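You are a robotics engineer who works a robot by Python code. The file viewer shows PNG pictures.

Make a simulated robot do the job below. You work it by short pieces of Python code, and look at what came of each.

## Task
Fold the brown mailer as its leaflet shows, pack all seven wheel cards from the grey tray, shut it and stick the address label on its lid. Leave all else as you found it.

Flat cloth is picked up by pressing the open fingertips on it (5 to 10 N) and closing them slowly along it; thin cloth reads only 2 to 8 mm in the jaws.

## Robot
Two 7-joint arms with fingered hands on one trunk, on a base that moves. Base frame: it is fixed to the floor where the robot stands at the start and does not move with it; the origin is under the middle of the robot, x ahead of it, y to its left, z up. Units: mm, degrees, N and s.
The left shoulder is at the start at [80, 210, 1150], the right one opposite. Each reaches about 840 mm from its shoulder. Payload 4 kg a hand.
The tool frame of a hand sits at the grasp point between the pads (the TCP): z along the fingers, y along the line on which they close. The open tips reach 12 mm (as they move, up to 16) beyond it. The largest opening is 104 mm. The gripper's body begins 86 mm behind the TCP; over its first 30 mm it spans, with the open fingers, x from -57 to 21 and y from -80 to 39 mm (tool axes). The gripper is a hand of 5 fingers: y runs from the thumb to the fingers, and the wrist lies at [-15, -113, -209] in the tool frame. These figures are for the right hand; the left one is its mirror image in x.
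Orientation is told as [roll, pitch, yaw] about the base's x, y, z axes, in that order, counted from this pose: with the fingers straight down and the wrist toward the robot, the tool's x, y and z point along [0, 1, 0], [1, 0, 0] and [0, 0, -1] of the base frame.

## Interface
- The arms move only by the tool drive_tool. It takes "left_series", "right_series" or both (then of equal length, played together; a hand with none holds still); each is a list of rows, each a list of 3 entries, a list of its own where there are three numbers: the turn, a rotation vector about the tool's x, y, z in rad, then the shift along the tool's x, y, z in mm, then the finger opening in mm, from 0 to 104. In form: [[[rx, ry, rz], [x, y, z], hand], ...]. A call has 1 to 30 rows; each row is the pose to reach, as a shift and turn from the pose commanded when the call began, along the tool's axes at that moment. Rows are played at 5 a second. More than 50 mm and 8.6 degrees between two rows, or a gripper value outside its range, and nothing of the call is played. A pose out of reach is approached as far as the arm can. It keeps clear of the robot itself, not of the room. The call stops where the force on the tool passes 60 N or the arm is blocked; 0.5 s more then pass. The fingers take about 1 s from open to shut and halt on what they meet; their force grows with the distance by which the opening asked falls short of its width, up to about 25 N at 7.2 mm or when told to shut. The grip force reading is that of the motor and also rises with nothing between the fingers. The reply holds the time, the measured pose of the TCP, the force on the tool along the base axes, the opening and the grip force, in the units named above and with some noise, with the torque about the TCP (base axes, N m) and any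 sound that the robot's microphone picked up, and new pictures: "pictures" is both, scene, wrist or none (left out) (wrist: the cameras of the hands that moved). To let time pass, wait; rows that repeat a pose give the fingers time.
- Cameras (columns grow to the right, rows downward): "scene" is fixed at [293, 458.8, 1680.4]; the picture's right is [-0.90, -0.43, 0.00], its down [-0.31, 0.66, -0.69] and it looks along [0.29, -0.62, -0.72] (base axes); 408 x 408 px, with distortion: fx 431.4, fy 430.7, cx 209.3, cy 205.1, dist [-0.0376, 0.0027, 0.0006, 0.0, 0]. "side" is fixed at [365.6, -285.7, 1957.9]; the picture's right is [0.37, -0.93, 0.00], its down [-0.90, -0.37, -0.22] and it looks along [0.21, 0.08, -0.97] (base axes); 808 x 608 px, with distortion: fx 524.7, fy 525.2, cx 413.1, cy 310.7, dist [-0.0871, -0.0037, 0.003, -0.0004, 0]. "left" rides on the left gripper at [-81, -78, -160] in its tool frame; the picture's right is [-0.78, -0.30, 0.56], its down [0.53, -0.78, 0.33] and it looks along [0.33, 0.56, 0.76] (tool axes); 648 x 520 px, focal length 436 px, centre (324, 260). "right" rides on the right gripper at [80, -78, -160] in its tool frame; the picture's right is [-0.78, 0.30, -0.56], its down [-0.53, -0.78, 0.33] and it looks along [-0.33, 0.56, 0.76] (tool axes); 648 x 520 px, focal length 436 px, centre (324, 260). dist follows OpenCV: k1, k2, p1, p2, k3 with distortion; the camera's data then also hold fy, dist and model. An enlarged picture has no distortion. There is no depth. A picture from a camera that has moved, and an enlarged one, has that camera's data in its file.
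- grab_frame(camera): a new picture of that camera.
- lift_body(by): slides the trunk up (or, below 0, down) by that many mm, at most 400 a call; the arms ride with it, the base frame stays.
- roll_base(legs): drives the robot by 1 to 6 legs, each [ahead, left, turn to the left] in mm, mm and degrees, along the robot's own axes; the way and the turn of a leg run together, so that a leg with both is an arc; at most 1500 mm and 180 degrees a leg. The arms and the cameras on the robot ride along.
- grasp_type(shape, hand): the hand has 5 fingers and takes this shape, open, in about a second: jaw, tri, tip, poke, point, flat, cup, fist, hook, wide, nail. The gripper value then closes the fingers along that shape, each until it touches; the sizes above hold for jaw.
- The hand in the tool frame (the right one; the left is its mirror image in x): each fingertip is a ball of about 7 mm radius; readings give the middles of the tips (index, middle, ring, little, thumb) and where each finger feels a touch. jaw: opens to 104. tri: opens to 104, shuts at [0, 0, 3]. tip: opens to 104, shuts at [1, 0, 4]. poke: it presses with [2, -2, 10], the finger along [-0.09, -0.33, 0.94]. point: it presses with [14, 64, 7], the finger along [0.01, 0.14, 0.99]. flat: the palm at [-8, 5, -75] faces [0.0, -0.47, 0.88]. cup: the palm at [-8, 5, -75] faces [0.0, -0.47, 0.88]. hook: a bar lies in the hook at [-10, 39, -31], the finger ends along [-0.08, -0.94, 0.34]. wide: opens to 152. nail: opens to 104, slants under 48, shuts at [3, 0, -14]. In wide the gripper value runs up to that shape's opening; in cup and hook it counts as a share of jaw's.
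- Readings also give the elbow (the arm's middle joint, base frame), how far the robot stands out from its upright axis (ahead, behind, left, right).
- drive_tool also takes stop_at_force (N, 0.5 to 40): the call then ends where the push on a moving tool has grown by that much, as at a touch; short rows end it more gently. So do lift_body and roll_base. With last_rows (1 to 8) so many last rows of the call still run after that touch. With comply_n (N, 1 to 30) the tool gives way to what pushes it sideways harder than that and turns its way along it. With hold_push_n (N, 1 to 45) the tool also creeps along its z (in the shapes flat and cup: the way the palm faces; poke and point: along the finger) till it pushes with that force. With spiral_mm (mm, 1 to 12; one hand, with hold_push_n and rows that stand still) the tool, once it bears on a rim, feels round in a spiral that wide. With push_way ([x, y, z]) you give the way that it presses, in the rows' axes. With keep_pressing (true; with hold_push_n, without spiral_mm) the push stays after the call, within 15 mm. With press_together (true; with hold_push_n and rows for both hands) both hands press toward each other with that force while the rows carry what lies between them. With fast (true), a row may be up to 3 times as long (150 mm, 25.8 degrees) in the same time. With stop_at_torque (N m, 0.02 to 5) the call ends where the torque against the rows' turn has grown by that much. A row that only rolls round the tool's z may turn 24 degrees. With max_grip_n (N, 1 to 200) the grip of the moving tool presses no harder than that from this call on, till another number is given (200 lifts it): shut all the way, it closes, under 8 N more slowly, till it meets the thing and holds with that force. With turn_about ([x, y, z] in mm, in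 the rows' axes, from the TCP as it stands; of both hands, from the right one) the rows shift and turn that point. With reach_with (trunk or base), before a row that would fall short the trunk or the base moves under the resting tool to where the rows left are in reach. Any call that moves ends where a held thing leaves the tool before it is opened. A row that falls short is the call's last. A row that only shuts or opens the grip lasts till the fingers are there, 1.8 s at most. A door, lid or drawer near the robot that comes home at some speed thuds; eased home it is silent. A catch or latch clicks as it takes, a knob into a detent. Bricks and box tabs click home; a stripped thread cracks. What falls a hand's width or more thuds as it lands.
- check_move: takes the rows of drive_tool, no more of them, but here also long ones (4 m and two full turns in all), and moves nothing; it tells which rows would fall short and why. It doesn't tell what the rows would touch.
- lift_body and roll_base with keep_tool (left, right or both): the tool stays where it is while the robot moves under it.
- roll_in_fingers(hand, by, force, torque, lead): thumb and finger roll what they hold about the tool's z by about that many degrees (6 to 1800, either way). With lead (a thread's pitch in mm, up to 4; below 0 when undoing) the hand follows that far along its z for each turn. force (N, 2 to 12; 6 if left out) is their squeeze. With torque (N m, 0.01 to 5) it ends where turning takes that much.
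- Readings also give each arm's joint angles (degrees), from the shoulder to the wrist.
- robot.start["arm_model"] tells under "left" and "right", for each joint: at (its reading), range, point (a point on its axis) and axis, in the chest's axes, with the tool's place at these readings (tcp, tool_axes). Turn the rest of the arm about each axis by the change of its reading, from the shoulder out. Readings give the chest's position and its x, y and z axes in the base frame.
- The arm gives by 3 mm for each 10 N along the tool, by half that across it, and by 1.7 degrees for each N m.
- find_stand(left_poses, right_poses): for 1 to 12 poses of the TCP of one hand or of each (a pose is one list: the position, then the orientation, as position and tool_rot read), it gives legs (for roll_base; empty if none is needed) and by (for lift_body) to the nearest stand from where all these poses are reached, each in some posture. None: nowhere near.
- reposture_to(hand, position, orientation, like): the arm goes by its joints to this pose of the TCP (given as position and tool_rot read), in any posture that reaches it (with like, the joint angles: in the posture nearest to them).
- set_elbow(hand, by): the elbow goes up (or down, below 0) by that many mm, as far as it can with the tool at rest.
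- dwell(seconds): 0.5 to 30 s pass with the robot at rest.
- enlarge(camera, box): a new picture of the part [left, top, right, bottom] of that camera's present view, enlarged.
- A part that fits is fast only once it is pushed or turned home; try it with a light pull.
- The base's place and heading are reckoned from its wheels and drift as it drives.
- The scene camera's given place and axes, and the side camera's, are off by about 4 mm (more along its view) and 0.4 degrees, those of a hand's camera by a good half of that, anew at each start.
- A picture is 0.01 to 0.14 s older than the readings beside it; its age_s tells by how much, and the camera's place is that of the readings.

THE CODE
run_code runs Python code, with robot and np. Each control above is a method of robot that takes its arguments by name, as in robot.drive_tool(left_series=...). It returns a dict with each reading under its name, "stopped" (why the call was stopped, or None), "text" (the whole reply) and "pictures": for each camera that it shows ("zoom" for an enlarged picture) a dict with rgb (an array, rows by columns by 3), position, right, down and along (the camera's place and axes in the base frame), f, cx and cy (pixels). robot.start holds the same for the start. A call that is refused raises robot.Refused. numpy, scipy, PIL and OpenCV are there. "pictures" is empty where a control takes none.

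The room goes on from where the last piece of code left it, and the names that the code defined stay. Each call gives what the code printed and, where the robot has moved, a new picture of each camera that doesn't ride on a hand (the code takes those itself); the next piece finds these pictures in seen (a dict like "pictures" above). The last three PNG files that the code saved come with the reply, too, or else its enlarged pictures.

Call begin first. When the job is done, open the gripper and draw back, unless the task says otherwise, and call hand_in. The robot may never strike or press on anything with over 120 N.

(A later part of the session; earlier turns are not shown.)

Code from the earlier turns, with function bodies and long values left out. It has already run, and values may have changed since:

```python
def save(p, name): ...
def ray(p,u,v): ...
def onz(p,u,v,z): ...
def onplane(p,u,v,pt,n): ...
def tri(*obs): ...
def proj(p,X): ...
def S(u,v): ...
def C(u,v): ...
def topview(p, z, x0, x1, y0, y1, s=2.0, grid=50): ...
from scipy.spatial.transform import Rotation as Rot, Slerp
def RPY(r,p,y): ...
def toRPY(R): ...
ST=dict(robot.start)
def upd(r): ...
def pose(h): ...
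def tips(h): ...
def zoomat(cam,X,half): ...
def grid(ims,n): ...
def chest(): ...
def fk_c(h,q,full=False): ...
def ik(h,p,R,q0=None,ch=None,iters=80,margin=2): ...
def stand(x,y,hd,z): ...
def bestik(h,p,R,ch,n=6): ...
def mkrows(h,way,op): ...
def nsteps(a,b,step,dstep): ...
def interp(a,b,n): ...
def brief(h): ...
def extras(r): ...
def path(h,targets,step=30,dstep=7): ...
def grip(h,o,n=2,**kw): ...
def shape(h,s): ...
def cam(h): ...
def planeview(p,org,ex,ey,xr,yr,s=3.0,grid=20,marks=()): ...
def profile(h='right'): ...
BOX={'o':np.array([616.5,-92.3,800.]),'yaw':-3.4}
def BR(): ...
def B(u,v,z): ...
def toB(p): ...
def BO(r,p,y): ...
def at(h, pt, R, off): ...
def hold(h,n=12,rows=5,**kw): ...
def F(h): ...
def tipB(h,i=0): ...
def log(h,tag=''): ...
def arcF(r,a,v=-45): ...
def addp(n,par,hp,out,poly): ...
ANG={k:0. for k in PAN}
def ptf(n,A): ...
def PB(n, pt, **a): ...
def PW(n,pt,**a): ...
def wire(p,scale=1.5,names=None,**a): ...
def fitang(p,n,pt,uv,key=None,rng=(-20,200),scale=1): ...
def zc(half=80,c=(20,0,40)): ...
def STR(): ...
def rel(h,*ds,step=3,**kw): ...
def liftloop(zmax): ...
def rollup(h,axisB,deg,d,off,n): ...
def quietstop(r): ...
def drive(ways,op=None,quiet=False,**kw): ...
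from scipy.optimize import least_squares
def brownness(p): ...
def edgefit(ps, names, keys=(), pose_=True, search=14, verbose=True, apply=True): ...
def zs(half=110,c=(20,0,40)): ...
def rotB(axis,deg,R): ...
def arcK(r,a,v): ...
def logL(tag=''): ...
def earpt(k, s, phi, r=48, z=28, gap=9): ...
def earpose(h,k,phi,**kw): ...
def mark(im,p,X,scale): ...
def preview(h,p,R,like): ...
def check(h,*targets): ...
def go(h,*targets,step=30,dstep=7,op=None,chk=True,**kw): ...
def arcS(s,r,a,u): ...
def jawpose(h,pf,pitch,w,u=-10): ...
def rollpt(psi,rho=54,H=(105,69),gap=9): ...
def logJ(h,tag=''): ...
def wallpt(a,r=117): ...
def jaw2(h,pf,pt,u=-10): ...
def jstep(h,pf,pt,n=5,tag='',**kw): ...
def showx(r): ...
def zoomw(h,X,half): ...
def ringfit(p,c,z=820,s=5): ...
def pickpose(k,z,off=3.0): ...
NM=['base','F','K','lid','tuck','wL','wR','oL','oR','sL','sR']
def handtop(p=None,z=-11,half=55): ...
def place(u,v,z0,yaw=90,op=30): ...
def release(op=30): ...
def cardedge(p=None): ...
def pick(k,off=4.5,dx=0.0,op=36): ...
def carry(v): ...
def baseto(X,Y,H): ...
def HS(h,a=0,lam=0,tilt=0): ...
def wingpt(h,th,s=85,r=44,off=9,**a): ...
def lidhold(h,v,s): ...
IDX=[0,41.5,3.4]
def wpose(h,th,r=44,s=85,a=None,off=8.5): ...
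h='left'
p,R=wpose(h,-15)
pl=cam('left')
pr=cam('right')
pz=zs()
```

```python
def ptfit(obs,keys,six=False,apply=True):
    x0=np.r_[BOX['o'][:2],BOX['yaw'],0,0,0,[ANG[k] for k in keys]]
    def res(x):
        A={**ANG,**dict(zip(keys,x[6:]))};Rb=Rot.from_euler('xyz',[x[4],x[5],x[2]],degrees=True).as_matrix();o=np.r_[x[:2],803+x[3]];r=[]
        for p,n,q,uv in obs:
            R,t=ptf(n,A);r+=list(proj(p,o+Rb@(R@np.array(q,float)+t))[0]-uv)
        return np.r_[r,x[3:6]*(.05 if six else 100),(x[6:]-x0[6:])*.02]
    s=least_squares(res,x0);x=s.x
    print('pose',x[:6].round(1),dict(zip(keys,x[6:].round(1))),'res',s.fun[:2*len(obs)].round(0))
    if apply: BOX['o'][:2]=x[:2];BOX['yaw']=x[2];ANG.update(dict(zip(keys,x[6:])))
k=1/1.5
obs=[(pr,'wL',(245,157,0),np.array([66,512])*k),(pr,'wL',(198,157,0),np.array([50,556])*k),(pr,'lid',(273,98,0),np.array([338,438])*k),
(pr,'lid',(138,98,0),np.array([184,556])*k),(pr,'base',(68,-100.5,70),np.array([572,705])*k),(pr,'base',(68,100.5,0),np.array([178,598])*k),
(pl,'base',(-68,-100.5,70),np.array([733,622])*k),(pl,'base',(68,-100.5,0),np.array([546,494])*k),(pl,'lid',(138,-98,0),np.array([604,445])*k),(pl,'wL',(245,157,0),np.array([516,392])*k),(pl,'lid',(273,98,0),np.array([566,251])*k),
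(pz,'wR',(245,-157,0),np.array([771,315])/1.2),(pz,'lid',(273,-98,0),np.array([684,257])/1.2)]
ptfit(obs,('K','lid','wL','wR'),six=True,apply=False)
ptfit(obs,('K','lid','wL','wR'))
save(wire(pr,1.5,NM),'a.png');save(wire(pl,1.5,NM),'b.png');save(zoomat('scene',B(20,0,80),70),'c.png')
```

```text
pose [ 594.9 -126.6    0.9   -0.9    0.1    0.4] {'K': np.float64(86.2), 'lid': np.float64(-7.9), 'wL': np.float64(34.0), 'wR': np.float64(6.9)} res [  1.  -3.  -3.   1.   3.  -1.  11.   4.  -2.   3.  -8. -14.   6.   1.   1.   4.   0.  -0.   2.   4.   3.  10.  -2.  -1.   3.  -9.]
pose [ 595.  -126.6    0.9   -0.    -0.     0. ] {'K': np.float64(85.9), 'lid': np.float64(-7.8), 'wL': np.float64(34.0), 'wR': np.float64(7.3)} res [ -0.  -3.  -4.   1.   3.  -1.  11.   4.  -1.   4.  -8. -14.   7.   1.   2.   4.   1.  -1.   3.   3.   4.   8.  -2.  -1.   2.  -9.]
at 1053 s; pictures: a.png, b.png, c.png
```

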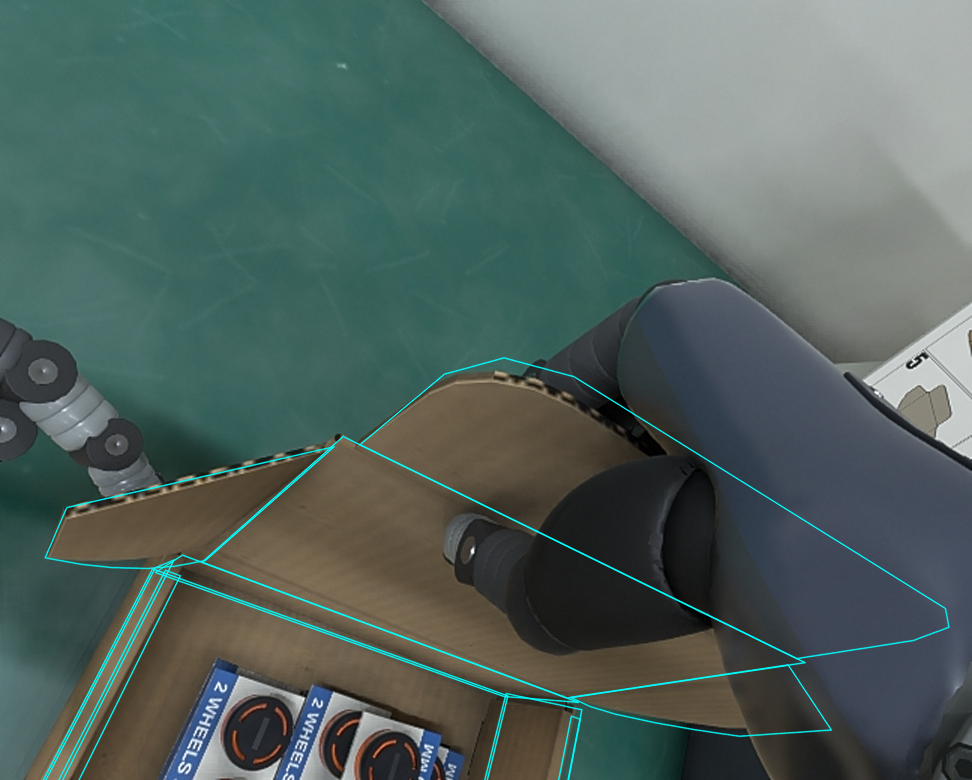

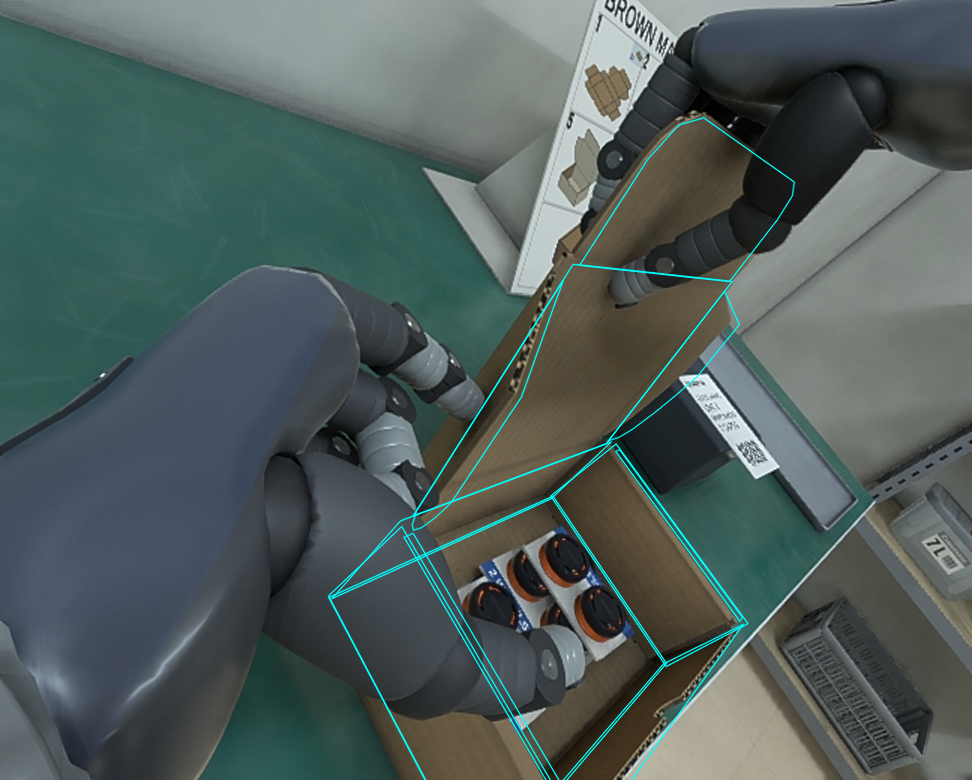

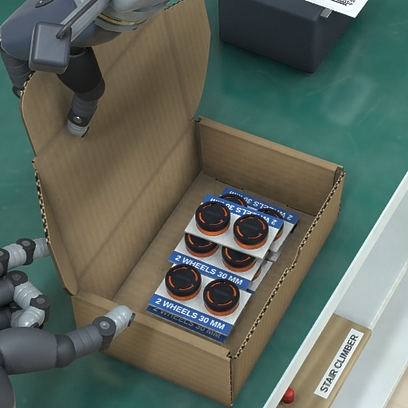

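```python
hold('right',8,rows=6,quiet=True);print(brief('right'),ST.get('right_still pressing with'))
h='left'
tp=tips('left')[0];print('tip',toB(tp).round(1),'model',[toB(wingpt(h,t)).round(1) for t in (30,35,40)])
for ths in ([42,50,58,66],):
    drive({h:[wpose(h,t) for t in ths]},quiet=True);print(brief(h));print('   ',brief('right'))
pl=cam('left');pr=cam('right');ANG['wL']=66
save(wire(pr,1.5,NM),'a.png');save(wire(pl,1.5,NM),'b.png')
```

```text
right: p[694.9 -71.3 997.6] rpy[-0.2  5.1 -4.5] F[-1.9 -1.8  7.1] T[-0.07, 0.12, 0.3] w4.8 g20.6 {'right_touch': [[6.6, 1.0, 1.4], [-11.2, 3.7, 1.8], [-27.5, 4.7, -0.4], [-42.6, 5.7, -12.0], [0.4, -1.0, 1.3]]} 8
tip [ 76.2 137.4 154.7] model [array([ 78.5, 140.9, 153.3]), array([ 74.9, 139.5, 154.1]), array([ 71.4, 137.8, 154.8])]
left: p[610.2  13.9 963.4] rpy[-75.    0.1 -15.2] F[ 1.6  2.3 -0.4] T[0.01, 0.02, 0.12] w66.8 g0.1 {'left_touch': [[-2.3, 43.1, 11.0], None, None, None, None]}
    right: p[695.  -71.3 997.5] rpy[-0.1  5.  -4.5] F[-0.8 -1.4  7.8] T[-0.04, 0.11, 0.3] w4.8 g20.2 {'right_touch': [[5.7, 1.6, 2.4], [-11.5, 2.9, 2.3], [-27.7, 5.3, -0.4], [-43.8, 5.5, -12.0], [-0.4, -1.5, 1.9]]}
at 1055 s; pictures: scene, side, a.png, b.png
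```

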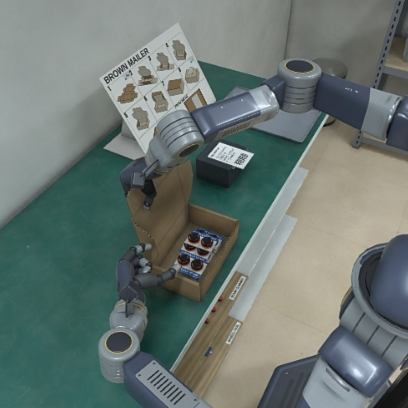

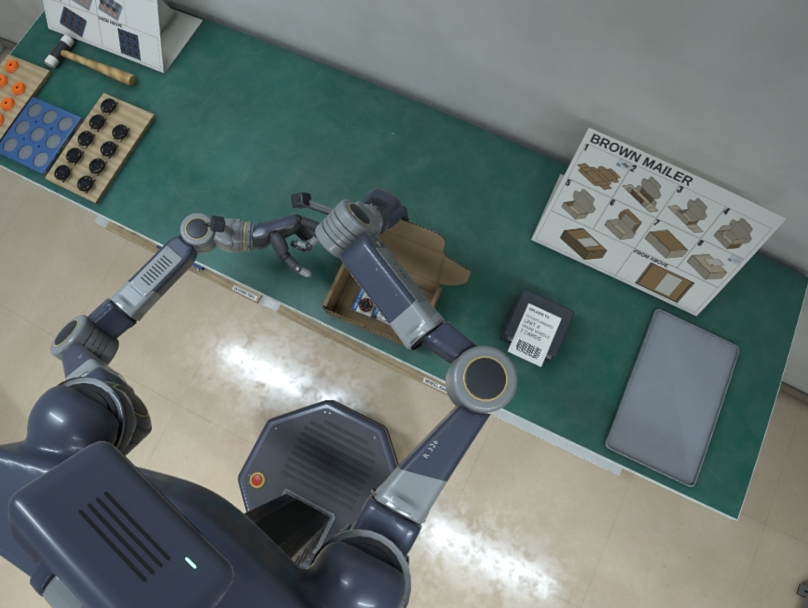

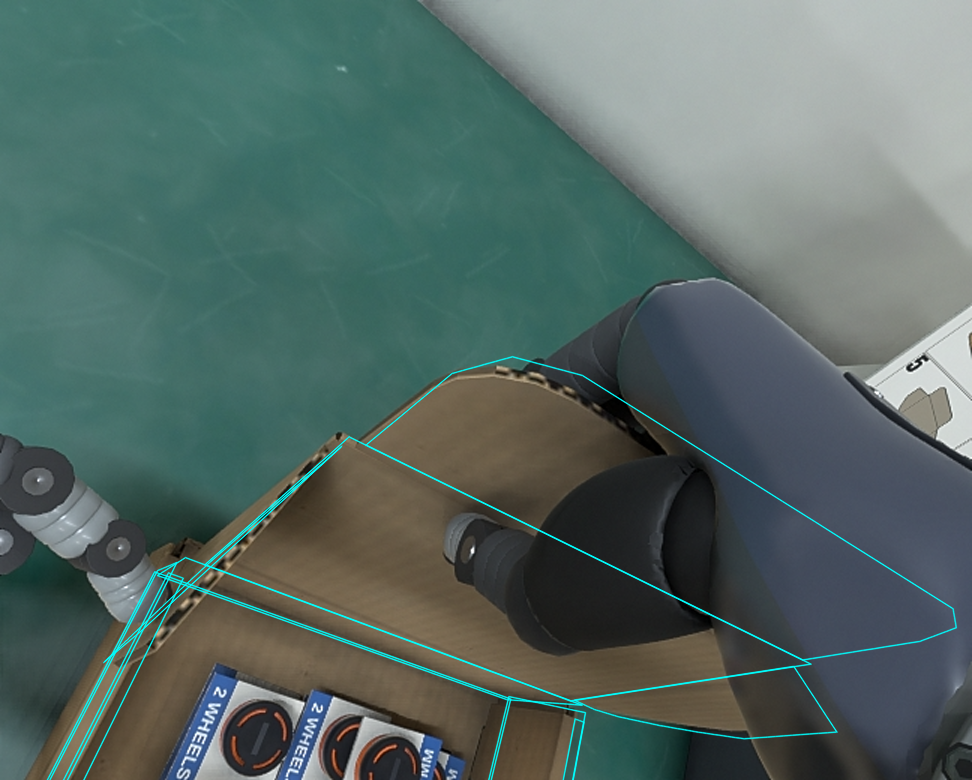

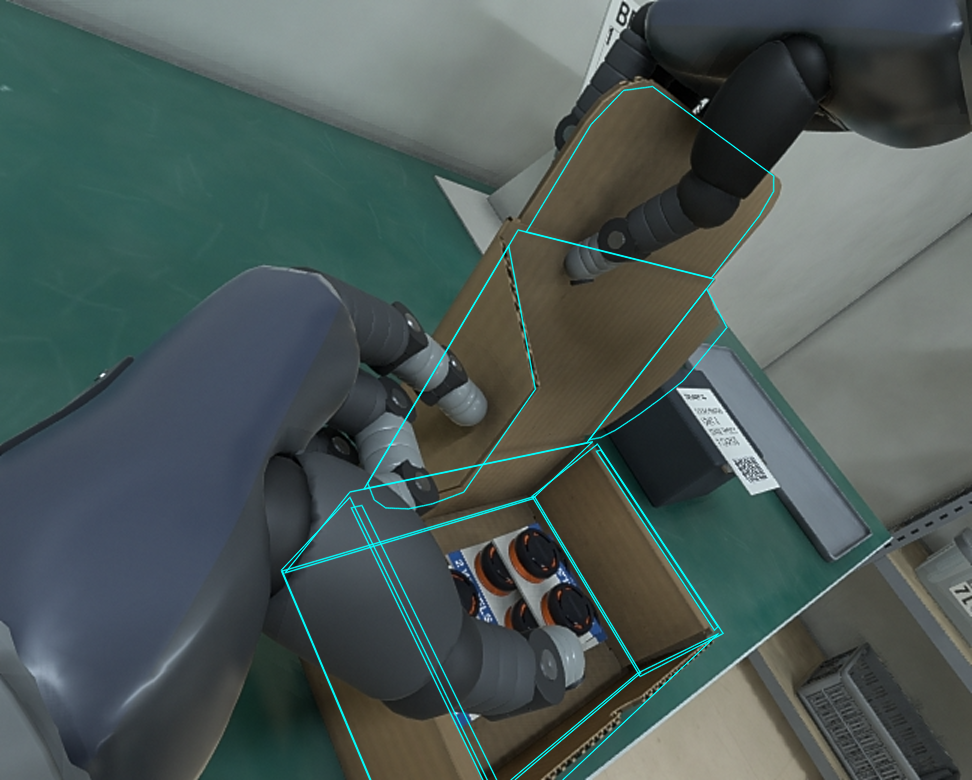

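```python
drive({h:[wpose(h,t) for t in (74,82,90,93,93)]},quiet=True);print(brief(h));print('   ',brief('right'))
pl=cam('left');pr=cam('right');ANG['wL']=93
save(wire(pr,1.5,NM),'a.png')
drive({h:[wpose(h,t) for t in (85,75,65,55,45,35)]},quiet=True);print(brief(h))
p,R=pose(h);go(h,(p+BR()@[0,70,0],R),step=25,quiet=True)
pl=cam('left');pr=cam('right');ANG['wL']=60
save(wire(pr,1.5,NM),'b.png');save(wire(pl,1.5,NM),'c.png')
```

```text
left: p[603.9  -4.4 961.8] rpy[-75.2   0.2 -21.2] F[-0.2  1.5 -0.1] T[-0.06, -0.03, 0.07] w70.2 g0.0 {'left_touch': [[-4.5, 43.8, 12.0], None, None, None, None]}
    right: p[695.3 -71.5 997.3] rpy[-0.3  4.9 -4.6] F[ 0.8 -0.9  7.7] T[-0.05, 0.09, 0.29] w5.5 g19.8 {'right_touch': [[6.5, 2.0, 1.5], [-11.5, 2.8, 2.3], [-26.7, 4.6, -0.1], [-42.7, 6.0, -12.3], [-0.1, -0.7, 0.5]]}
left: p[626.8  26.9 957. ] rpy[-75.   -0.2 -14.3] F[ 0.5 -0.3  0. ] T[-0.01, -0.02, -0.01] w67.8 g0.1
at 1060 s; pictures: scene, side, a.png, b.png, c.png
```

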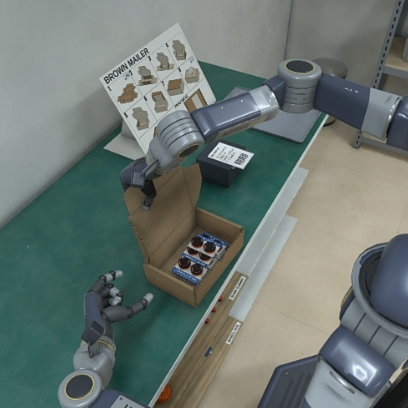

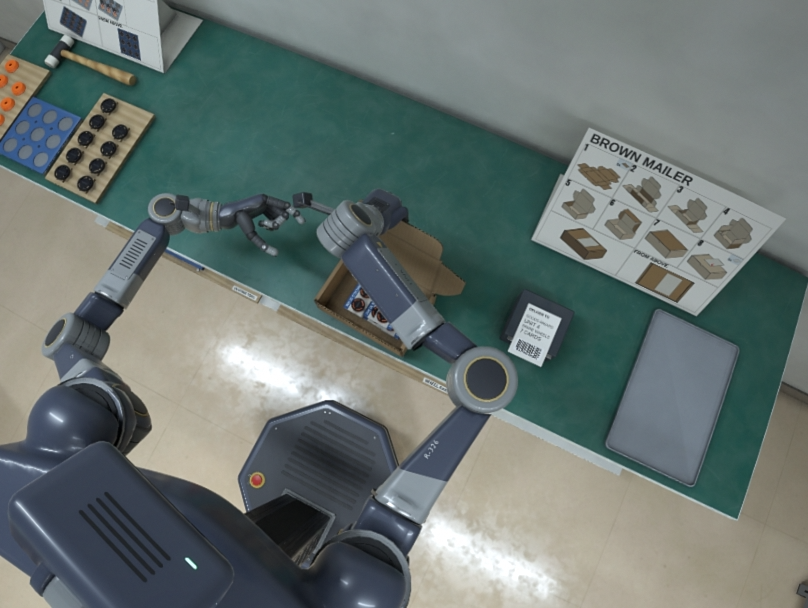

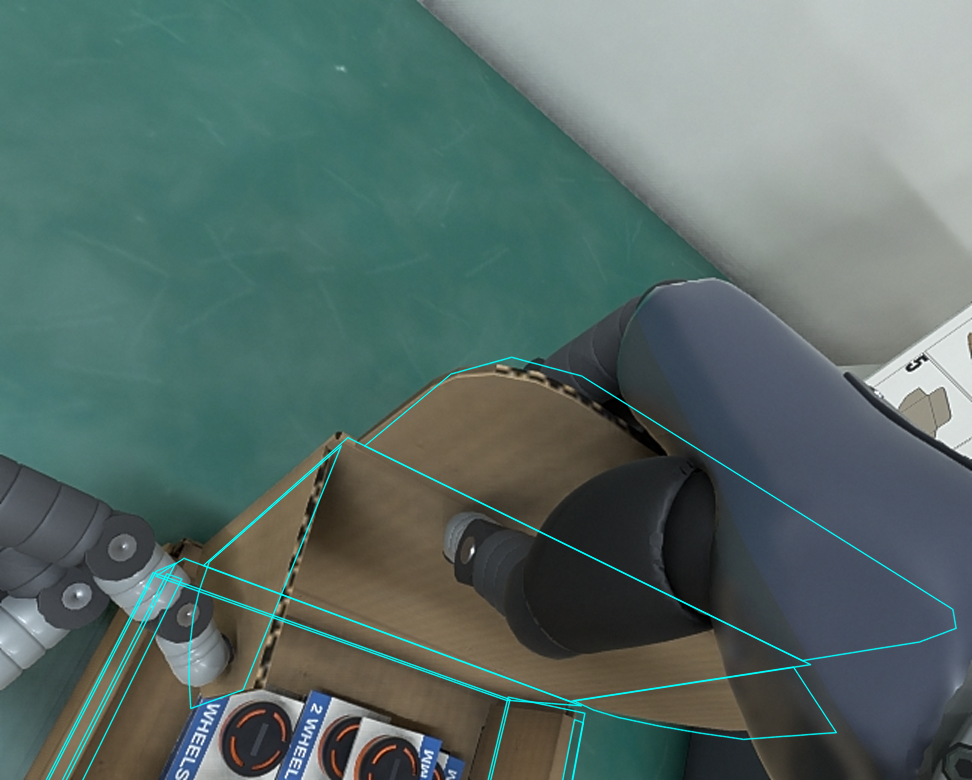

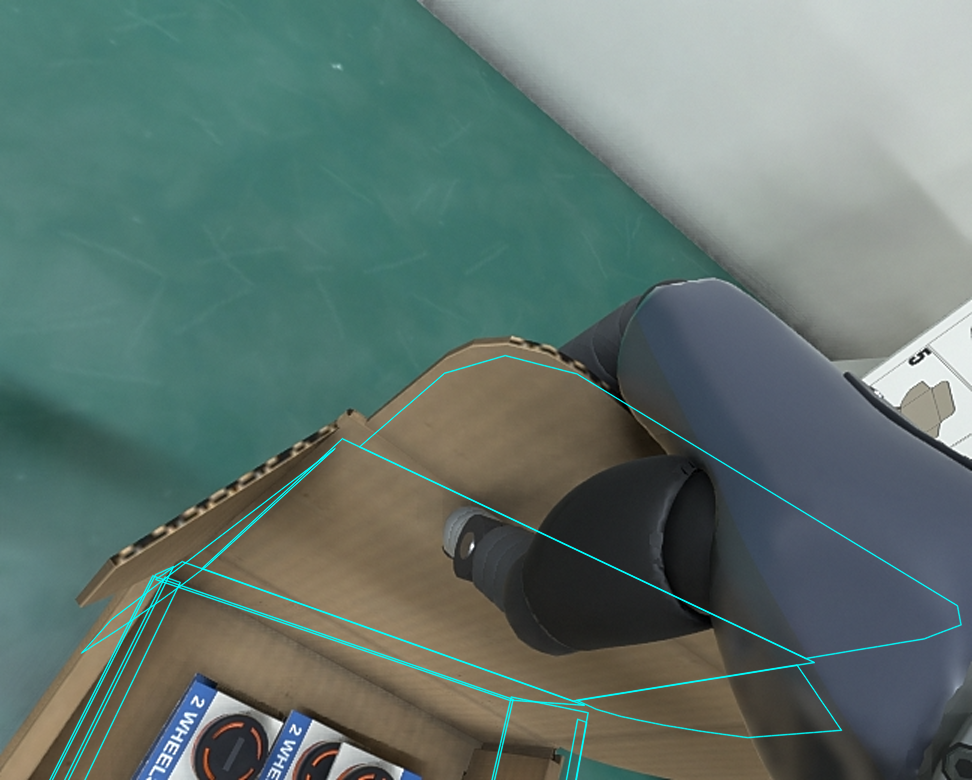

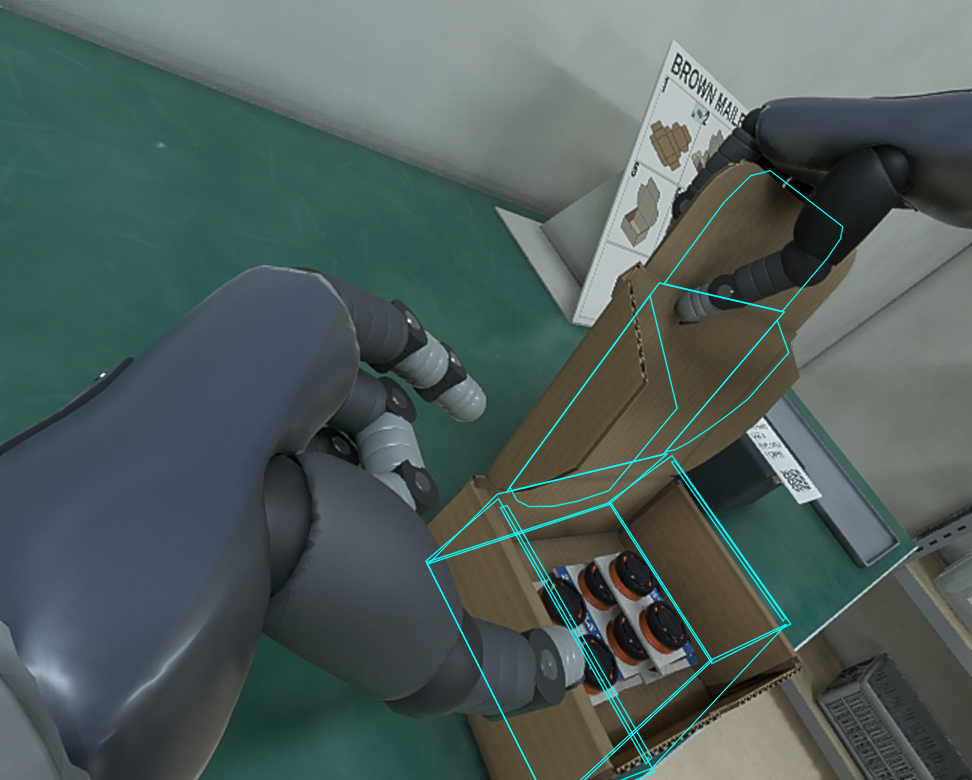

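```python
print(ST['text'][:1500])
pz=zs();pc=zoomat('scene',B(0,0,60),75)
save(pz,'a.png');save(pc,'b.png')
```

```text
time: 1059.9
left_position: [626.4, 97.4, 958.7]
left_tool_rot: [-75.0, -0.2, -14.3]
left_contact_force: [-0.4, 0.5, 0.8]
left_wrist_torque: [0.03, -0.01, 0.01]
left_gripper_width: 67.8
left_finger_force: 0.1
left_shape: tip
left_fingertips: [[-0.4, 41.6, 4.1], [9.1, -4.1, -48.1], [23.9, -6.8, -54.3], [36.0, -8.2, -62.3], [0.5, -43.0, 3.0]]
left_joint angles: [72.2, 52.3, -83.6, 70.0, 132.9, -63.4, -11.7]
left_elbow: [267.6, 353.9, 1025.9]
right_position: [697.3, -73.0, 997.0]
right_tool_rot: [0.1, 5.1, -5.0]
right_contact_force: [0.0, -3.4, 8.5]
right_still pressing with: 8
right_wrist_torque: [-0.01, 0.03, 0.09]
right_gripper_width: 5.6
right_finger_force: 20.7
right_shape: jaw
right_fingertips: [[6.4, 7.9, 2.8], [-10.7, 8.2, 2.5], [-27.2, 8.0, -0.1], [-43.2, 6.9, -12.2], [1.1, -4.6, 0.9]]
right_touch: [[6.4, 2.8, 1.7], [-11.8, 3.0, 1.5], [-27.7, 1.8, -0.9], [-42.7, 2.1, -12.1], [0.1, -0.2, 1.5]]
right_joint angles: [2.6, 88.8, -87.1, 66.3, 58.5, -78.6, 67.0]
right_elbow: [461.1, -350.8, 1202.1]
left joints allow a turn about the tool's z of: [70.0, -140.0]
trunk travel left (down, up): [-585.0, 255.0]
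robot x, y, heading: [104.6, -80.9, -4.0]
stands out: [644.0, 270.0, 508.0, 306.0]
chest position: [106.2, -79.0, 1210.8]
chest axes: [[0.9976, -0.0692, -0.002], [0.0692, 0.9976, -0.0006], [0.0021, 0.0005, 1.0]]
at 1060 s; pictures: a.png, b.png
```

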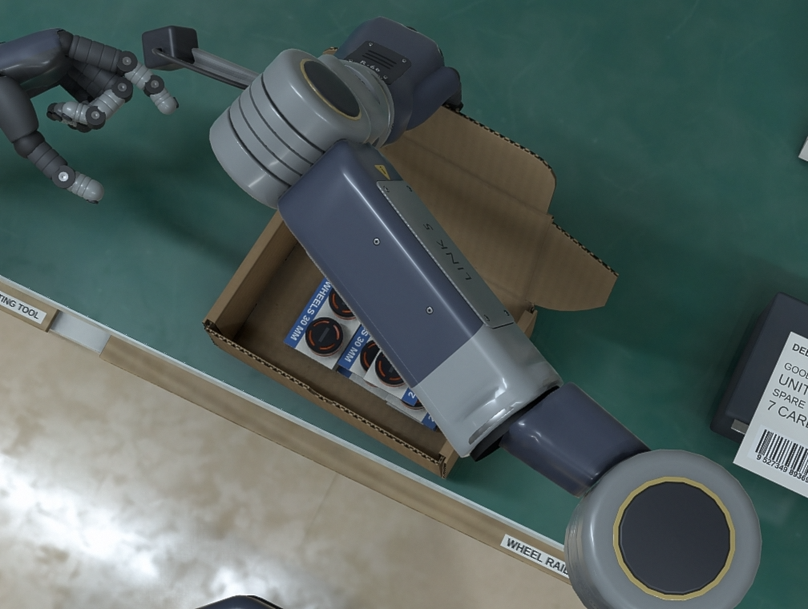

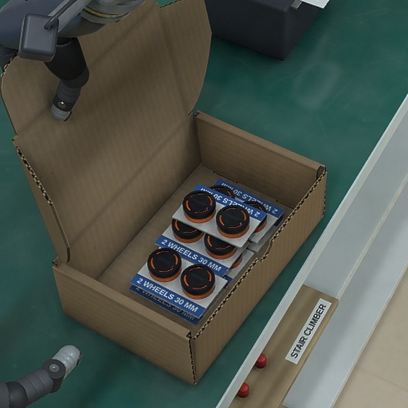

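```python
obs=[(pz,'base',(-71,106,70),np.array([205,323])),(pz,'base',(-71,-106,70),np.array([444,461])),(pz,'lid',(273,-98,0),np.array([552,216])),(pz,'wR',(245,-157,0),np.array([617,275])),(pz,'lid',(138,-98,0),np.array([530,305])),
(pl,'base',(-68,-100.5,70),np.array([795,666])*k),(pl,'lid',(273,98,0),np.array([640,266])*k),(pl,'wL',(245,157,0),np.array([645,383])*k),(pl,'base',(71,108,70),np.array([473,477])*k),
(pr,'wL',(245,157,0),np.array([113,560])*k),(pr,'wL',(198,157,0),np.array([79,602])*k),(pr,'lid',(273,98,0),np.array([350,412])*k),(pr,'base',(68,-100.5,70),np.array([560,752])*k)]
ptfit(obs,('K','lid','wL','wR'))
edgefit([pr,pl,pz],['F','oL','oR','lid','wL','wR','tuck','K'],keys=('K','lid','wL','wR'),search=8)
save(wire(pr,1.5,NM),'a.png');save(wire(pl,1.5,NM),'b.png');save(wire(pz,1.2,NM),'c.png')
print(toB(pose('right')[0]))
```

```text
pose [ 591.4 -110.4   -8.    -0.    -0.     0. ] {'K': np.float64(88.4), 'lid': np.float64(-10.9), 'wL': np.float64(62.8), 'wR': np.float64(-0.6)} res [ 2.  2. -3. -1. -2.  1. -0. -0. -6. -4. -2. -3.  5.  1.  6. -0.  7. -1. -0. -2. -1. -1.  3. -2. -1.  1.]
fit 152 pts rms 1.83 [ 585.3 -108.   803. ] -9.44 {'K': np.float64(78.8), 'lid': np.float64(-0.6), 'wL': np.float64(64.0), 'wR': np.float64(1.4)}
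[104.7  52.9 194. ]
at 1060 s; pictures: a.png, b.png, c.png
```

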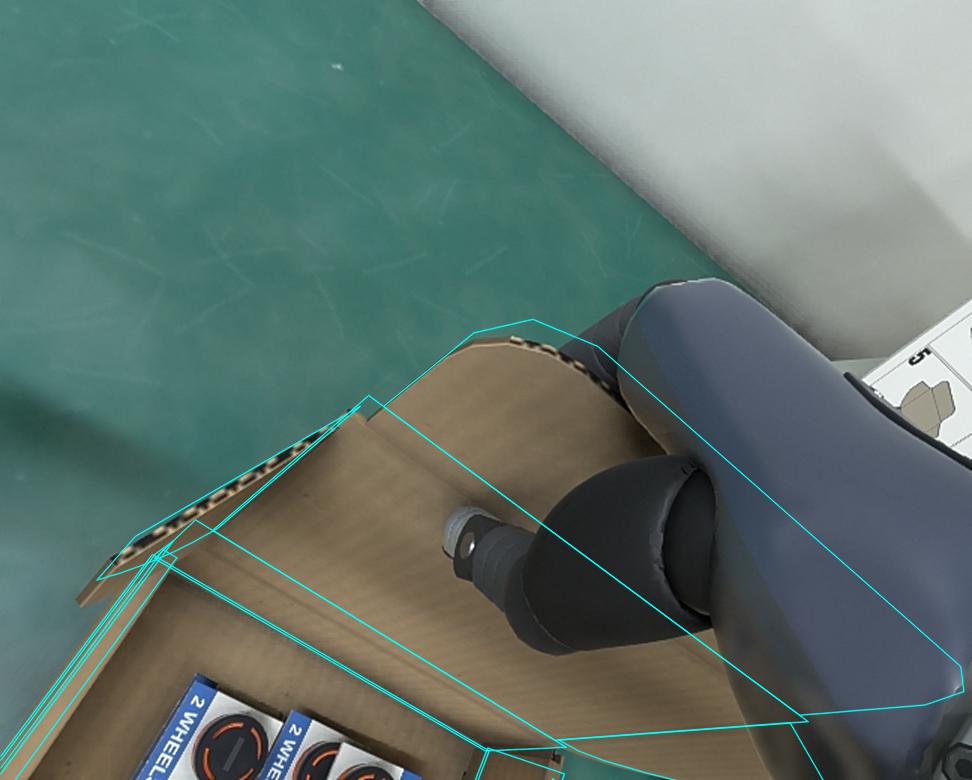

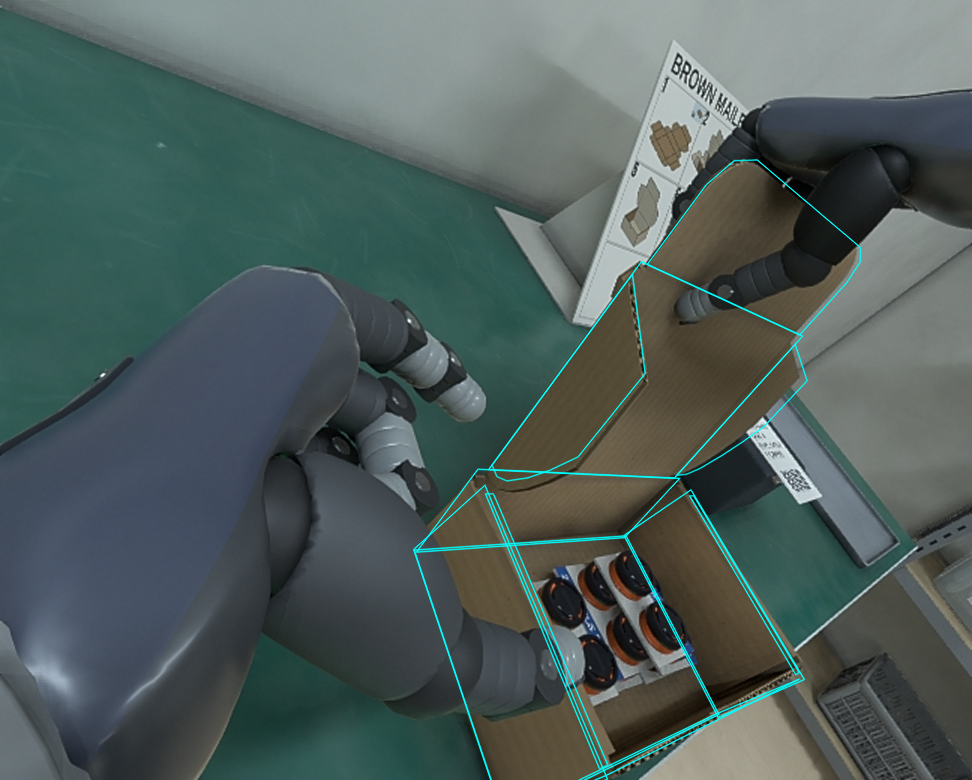

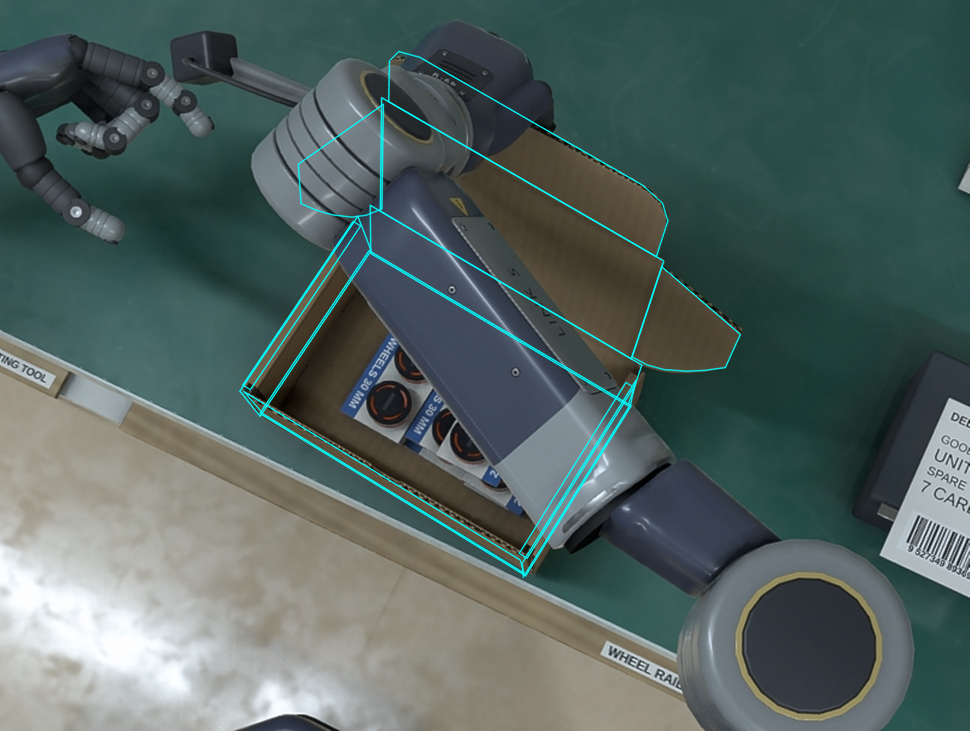

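```python
ptfit(obs,('K','lid','wL','wR'))
p,R=pose('right')
drive({'right':[(p+[0,0,2.5],R)]*3},quiet=True);print(brief('right'))
p,R=pose('right')
drive({'right':[(p+BR()@[-d,0,0],R) for d in (0,1,3,6,9,11)]},{'right':[8,14,22,30,40,44]},quiet=True);print(brief('right'))
p,R=pose('right')
go('right',(p+[0,0,115],R),step=12,quiet=True);print(brief('right'))
go('right',(B(-70,20,250),BO(0,0,0)) ,step=30,quiet=True) if 0 else None
p,R=pose('right');go('right',(p+BR()@[-110,-20,0],R),(B(-90,-30,230),BO(0,0,0)),step=30,quiet=True)
upd(robot.dwell(seconds=.5))
pr=cam('right');pl=cam('left');pz=zs()
ANG['K']=87;ANG['lid']=-2
edgefit([pr,pl,pz],['F','oL','oR','lid','wL','wR','tuck','K'],keys=('lid','wL','wR'),search=12)
save(wire(pr,1.5,NM),'a.png');save(wire(pl,1.5,NM),'b.png');save(wire(pz,1.2,NM),'c.png')
```

```text
pose [ 591.4 -110.4   -8.    -0.    -0.     0. ] {'K': np.float64(88.4), 'lid': np.float64(-10.9), 'wL': np.float64(62.8), 'wR': np.float64(-0.6)} res [ 2.  2. -3. -1. -2.  1. -0. -0. -6. -4. -2. -3.  5.  1.  6. -0.  7. -1. -0. -2. -1. -1.  3. -2. -1.  1.]
right: p[696.7 -72.2 996.4] rpy[ 0.1  5.2 -5. ] F[ 0.7 -1.5  3. ] T[0.0, 0.0, 0.07] w5.6 g20.2 {'right_touch': [[6.0, 2.9, 2.3], [-10.7, 3.4, 2.0], [-26.9, 1.4, -1.0], [-42.5, 3.4, -11.3], [0.0, -0.4, 2.8]]}
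right: p[684.  -69.3 994.1] rpy[ 0.1  5.2 -4.9] F[ 0.1 -0.2 -0.9] T[0.0, -0.01, -0.01] w42.4 g0.1 
right: p[ 684.9  -69.7 1109.5] rpy[ 0.1  5.3 -4.9] F[0.4 0.5 0.2] T[-0.01, 0.0, 0.01] w43.3 g0.0 
fit 200 pts rms 1.99 [ 587.1 -105.8  803. ] -9.57 {'lid': np.float64(-4.1), 'wL': np.float64(63.3), 'wR': np.float64(-4.1)}
at 1068 s; pictures: scene, side, a.png, b.png, c.png
```

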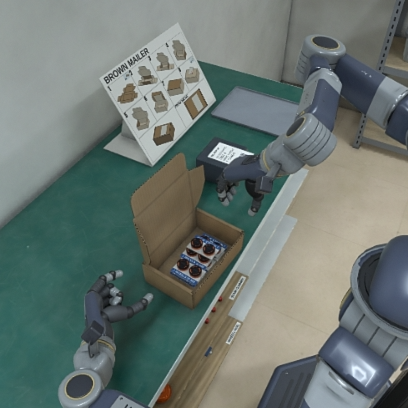

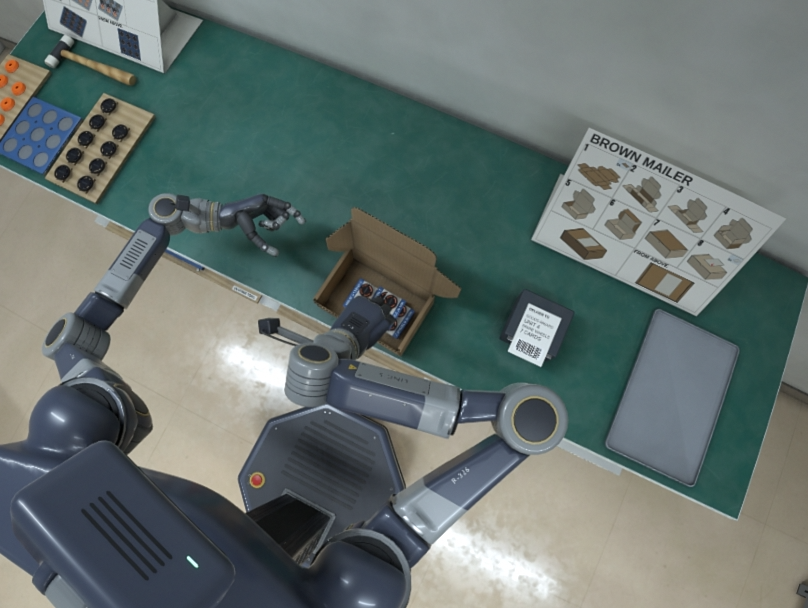

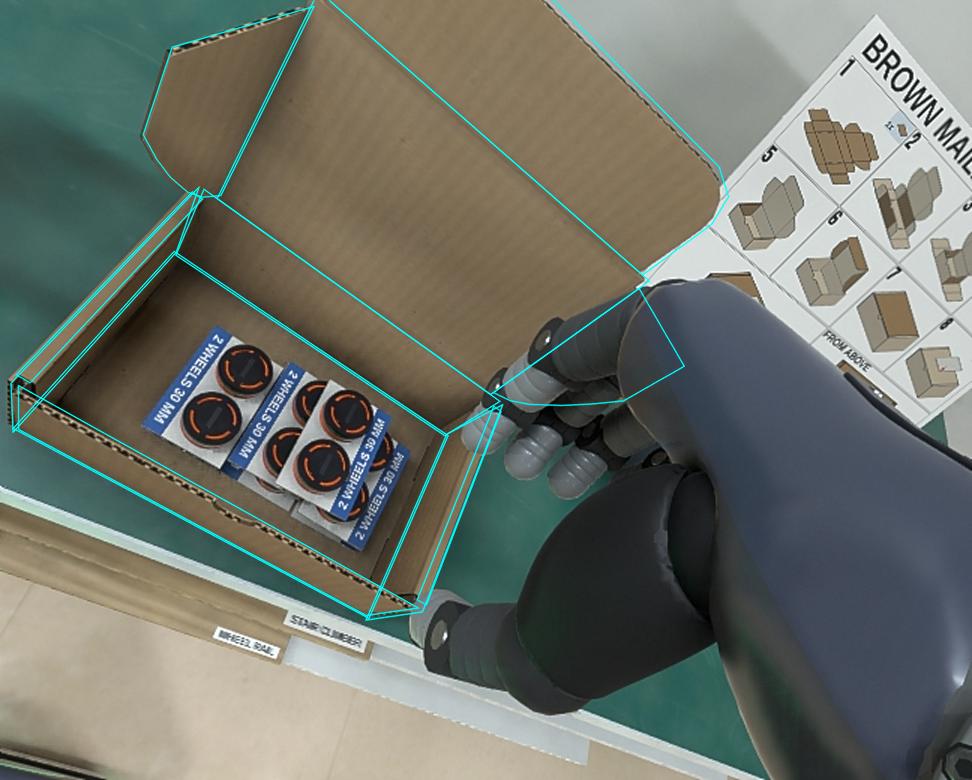

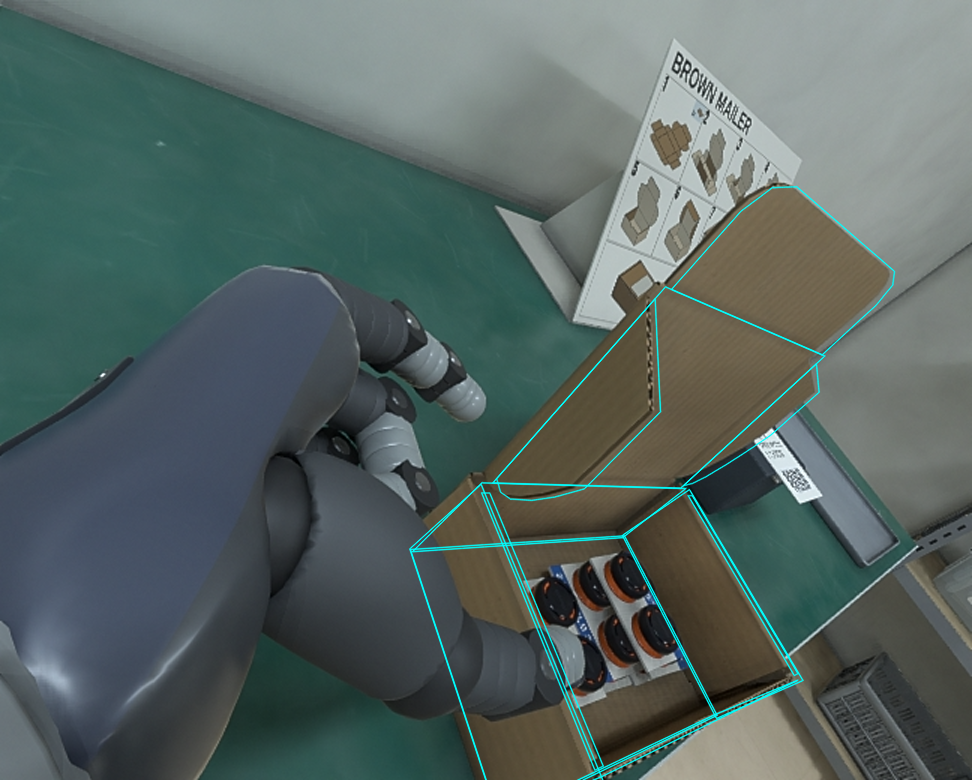

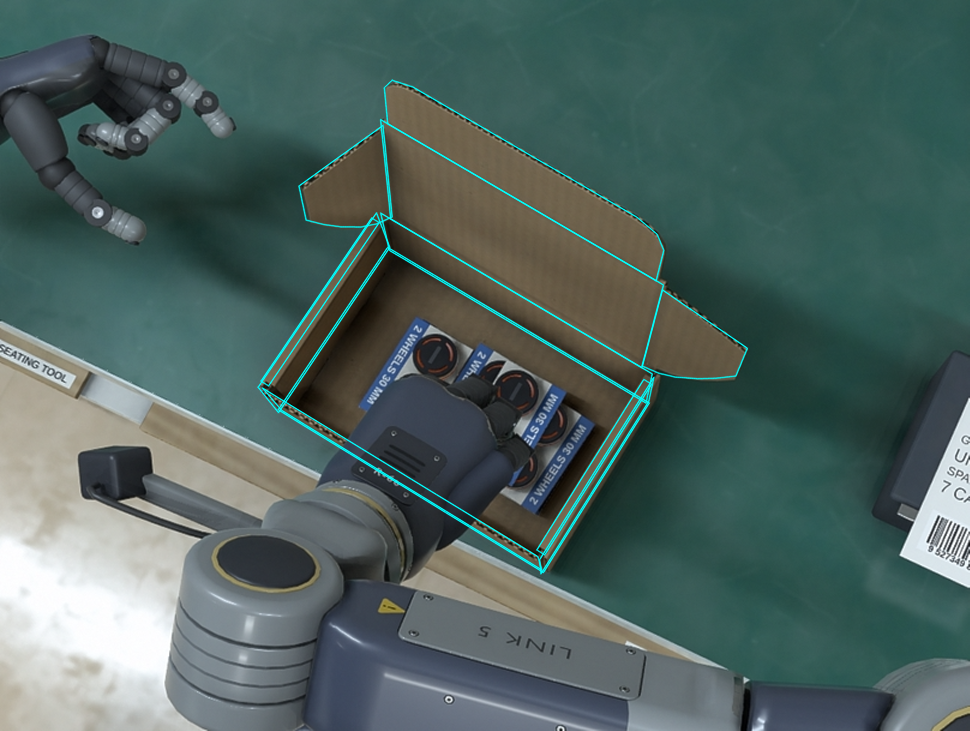

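```python
p,R=pose('left');go('left',(p+[-10,110,30],R),step=30,quiet=True)
R0b=BO(0,0,0)
go('right',(B(-69.5,48,110),R0b),step=25,op=26,quiet=True)
r=go('right',(B(-69.5,48,58),R0b),step=5,quiet=True,stop_at_force=2)
drive({'right':[pose('right')]*4},{'right':[18,10,0,0]},quiet=True,max_grip_n=14);print(brief('right'))
p0,Rr=pose('right');loc=toB(p0);print(loc)
BOX['o'][:2]=[638,-45];BOX['yaw']=-4.0
go('right',(B(*loc),BO(0,0,0)),step=5,dstep=1,quiet=True);print(brief('right'))
drive({'right':[pose('right')]*3},{'right':[14,22,26]},quiet=True)
p,R=pose('right');go('right',(p+[0,0,50],R),step=10,quiet=True)
go('right',(B(-110,-60,220),BO(0,0,0)),step=30,quiet=True)
baseto(135,-8,-4)
upd(robot.dwell(seconds=.5))
pr=cam('right');pl=cam('left');pz=zs()
edgefit([pr,pl,pz],['F','oL','oR','lid','wL','wR','tuck','K'],keys=('lid','wL','wR'),search=14)
save(wire(pr,1.5,NM),'a.png');save(wire(pz,1.2,NM),'c.png')
```

```text
right: p[525.7 -45.8 860.2] rpy[-0.1  0.  -9.5] F[0.  0.9 0.5] T[0.0, -0.01, 0.05] w0.4 g14.3 {'right_touch': [[6.4, 1.0, 4.0], [-11.1, 2.1, 3.7], [-27.8, 1.3, 0.6], None, [0.2, -2.5, 1.3]]}
[-70.5  48.9  57.2]
right: p[572.    6.5 860. ] rpy[ 0.  0. -4.] F[ 0.6 -0.5  0.7] T[0.0, 0.0, -0.01] w0.4 g13.7 {'right_touch': [[6.0, 2.7, 5.2], [-9.0, -0.1, 4.1], None, None, [0.1, -1.5, 2.6]]}
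None [133.7, -8.5, -4.0]
fit 214 pts rms 2.29 [631.1 -53.3 803. ] -11.93 {'lid': np.float64(-2.9), 'wL': np.float64(66.8), 'wR': np.float64(-1.9)}
at 1089 s; pictures: scene, side, a.png, c.png
```

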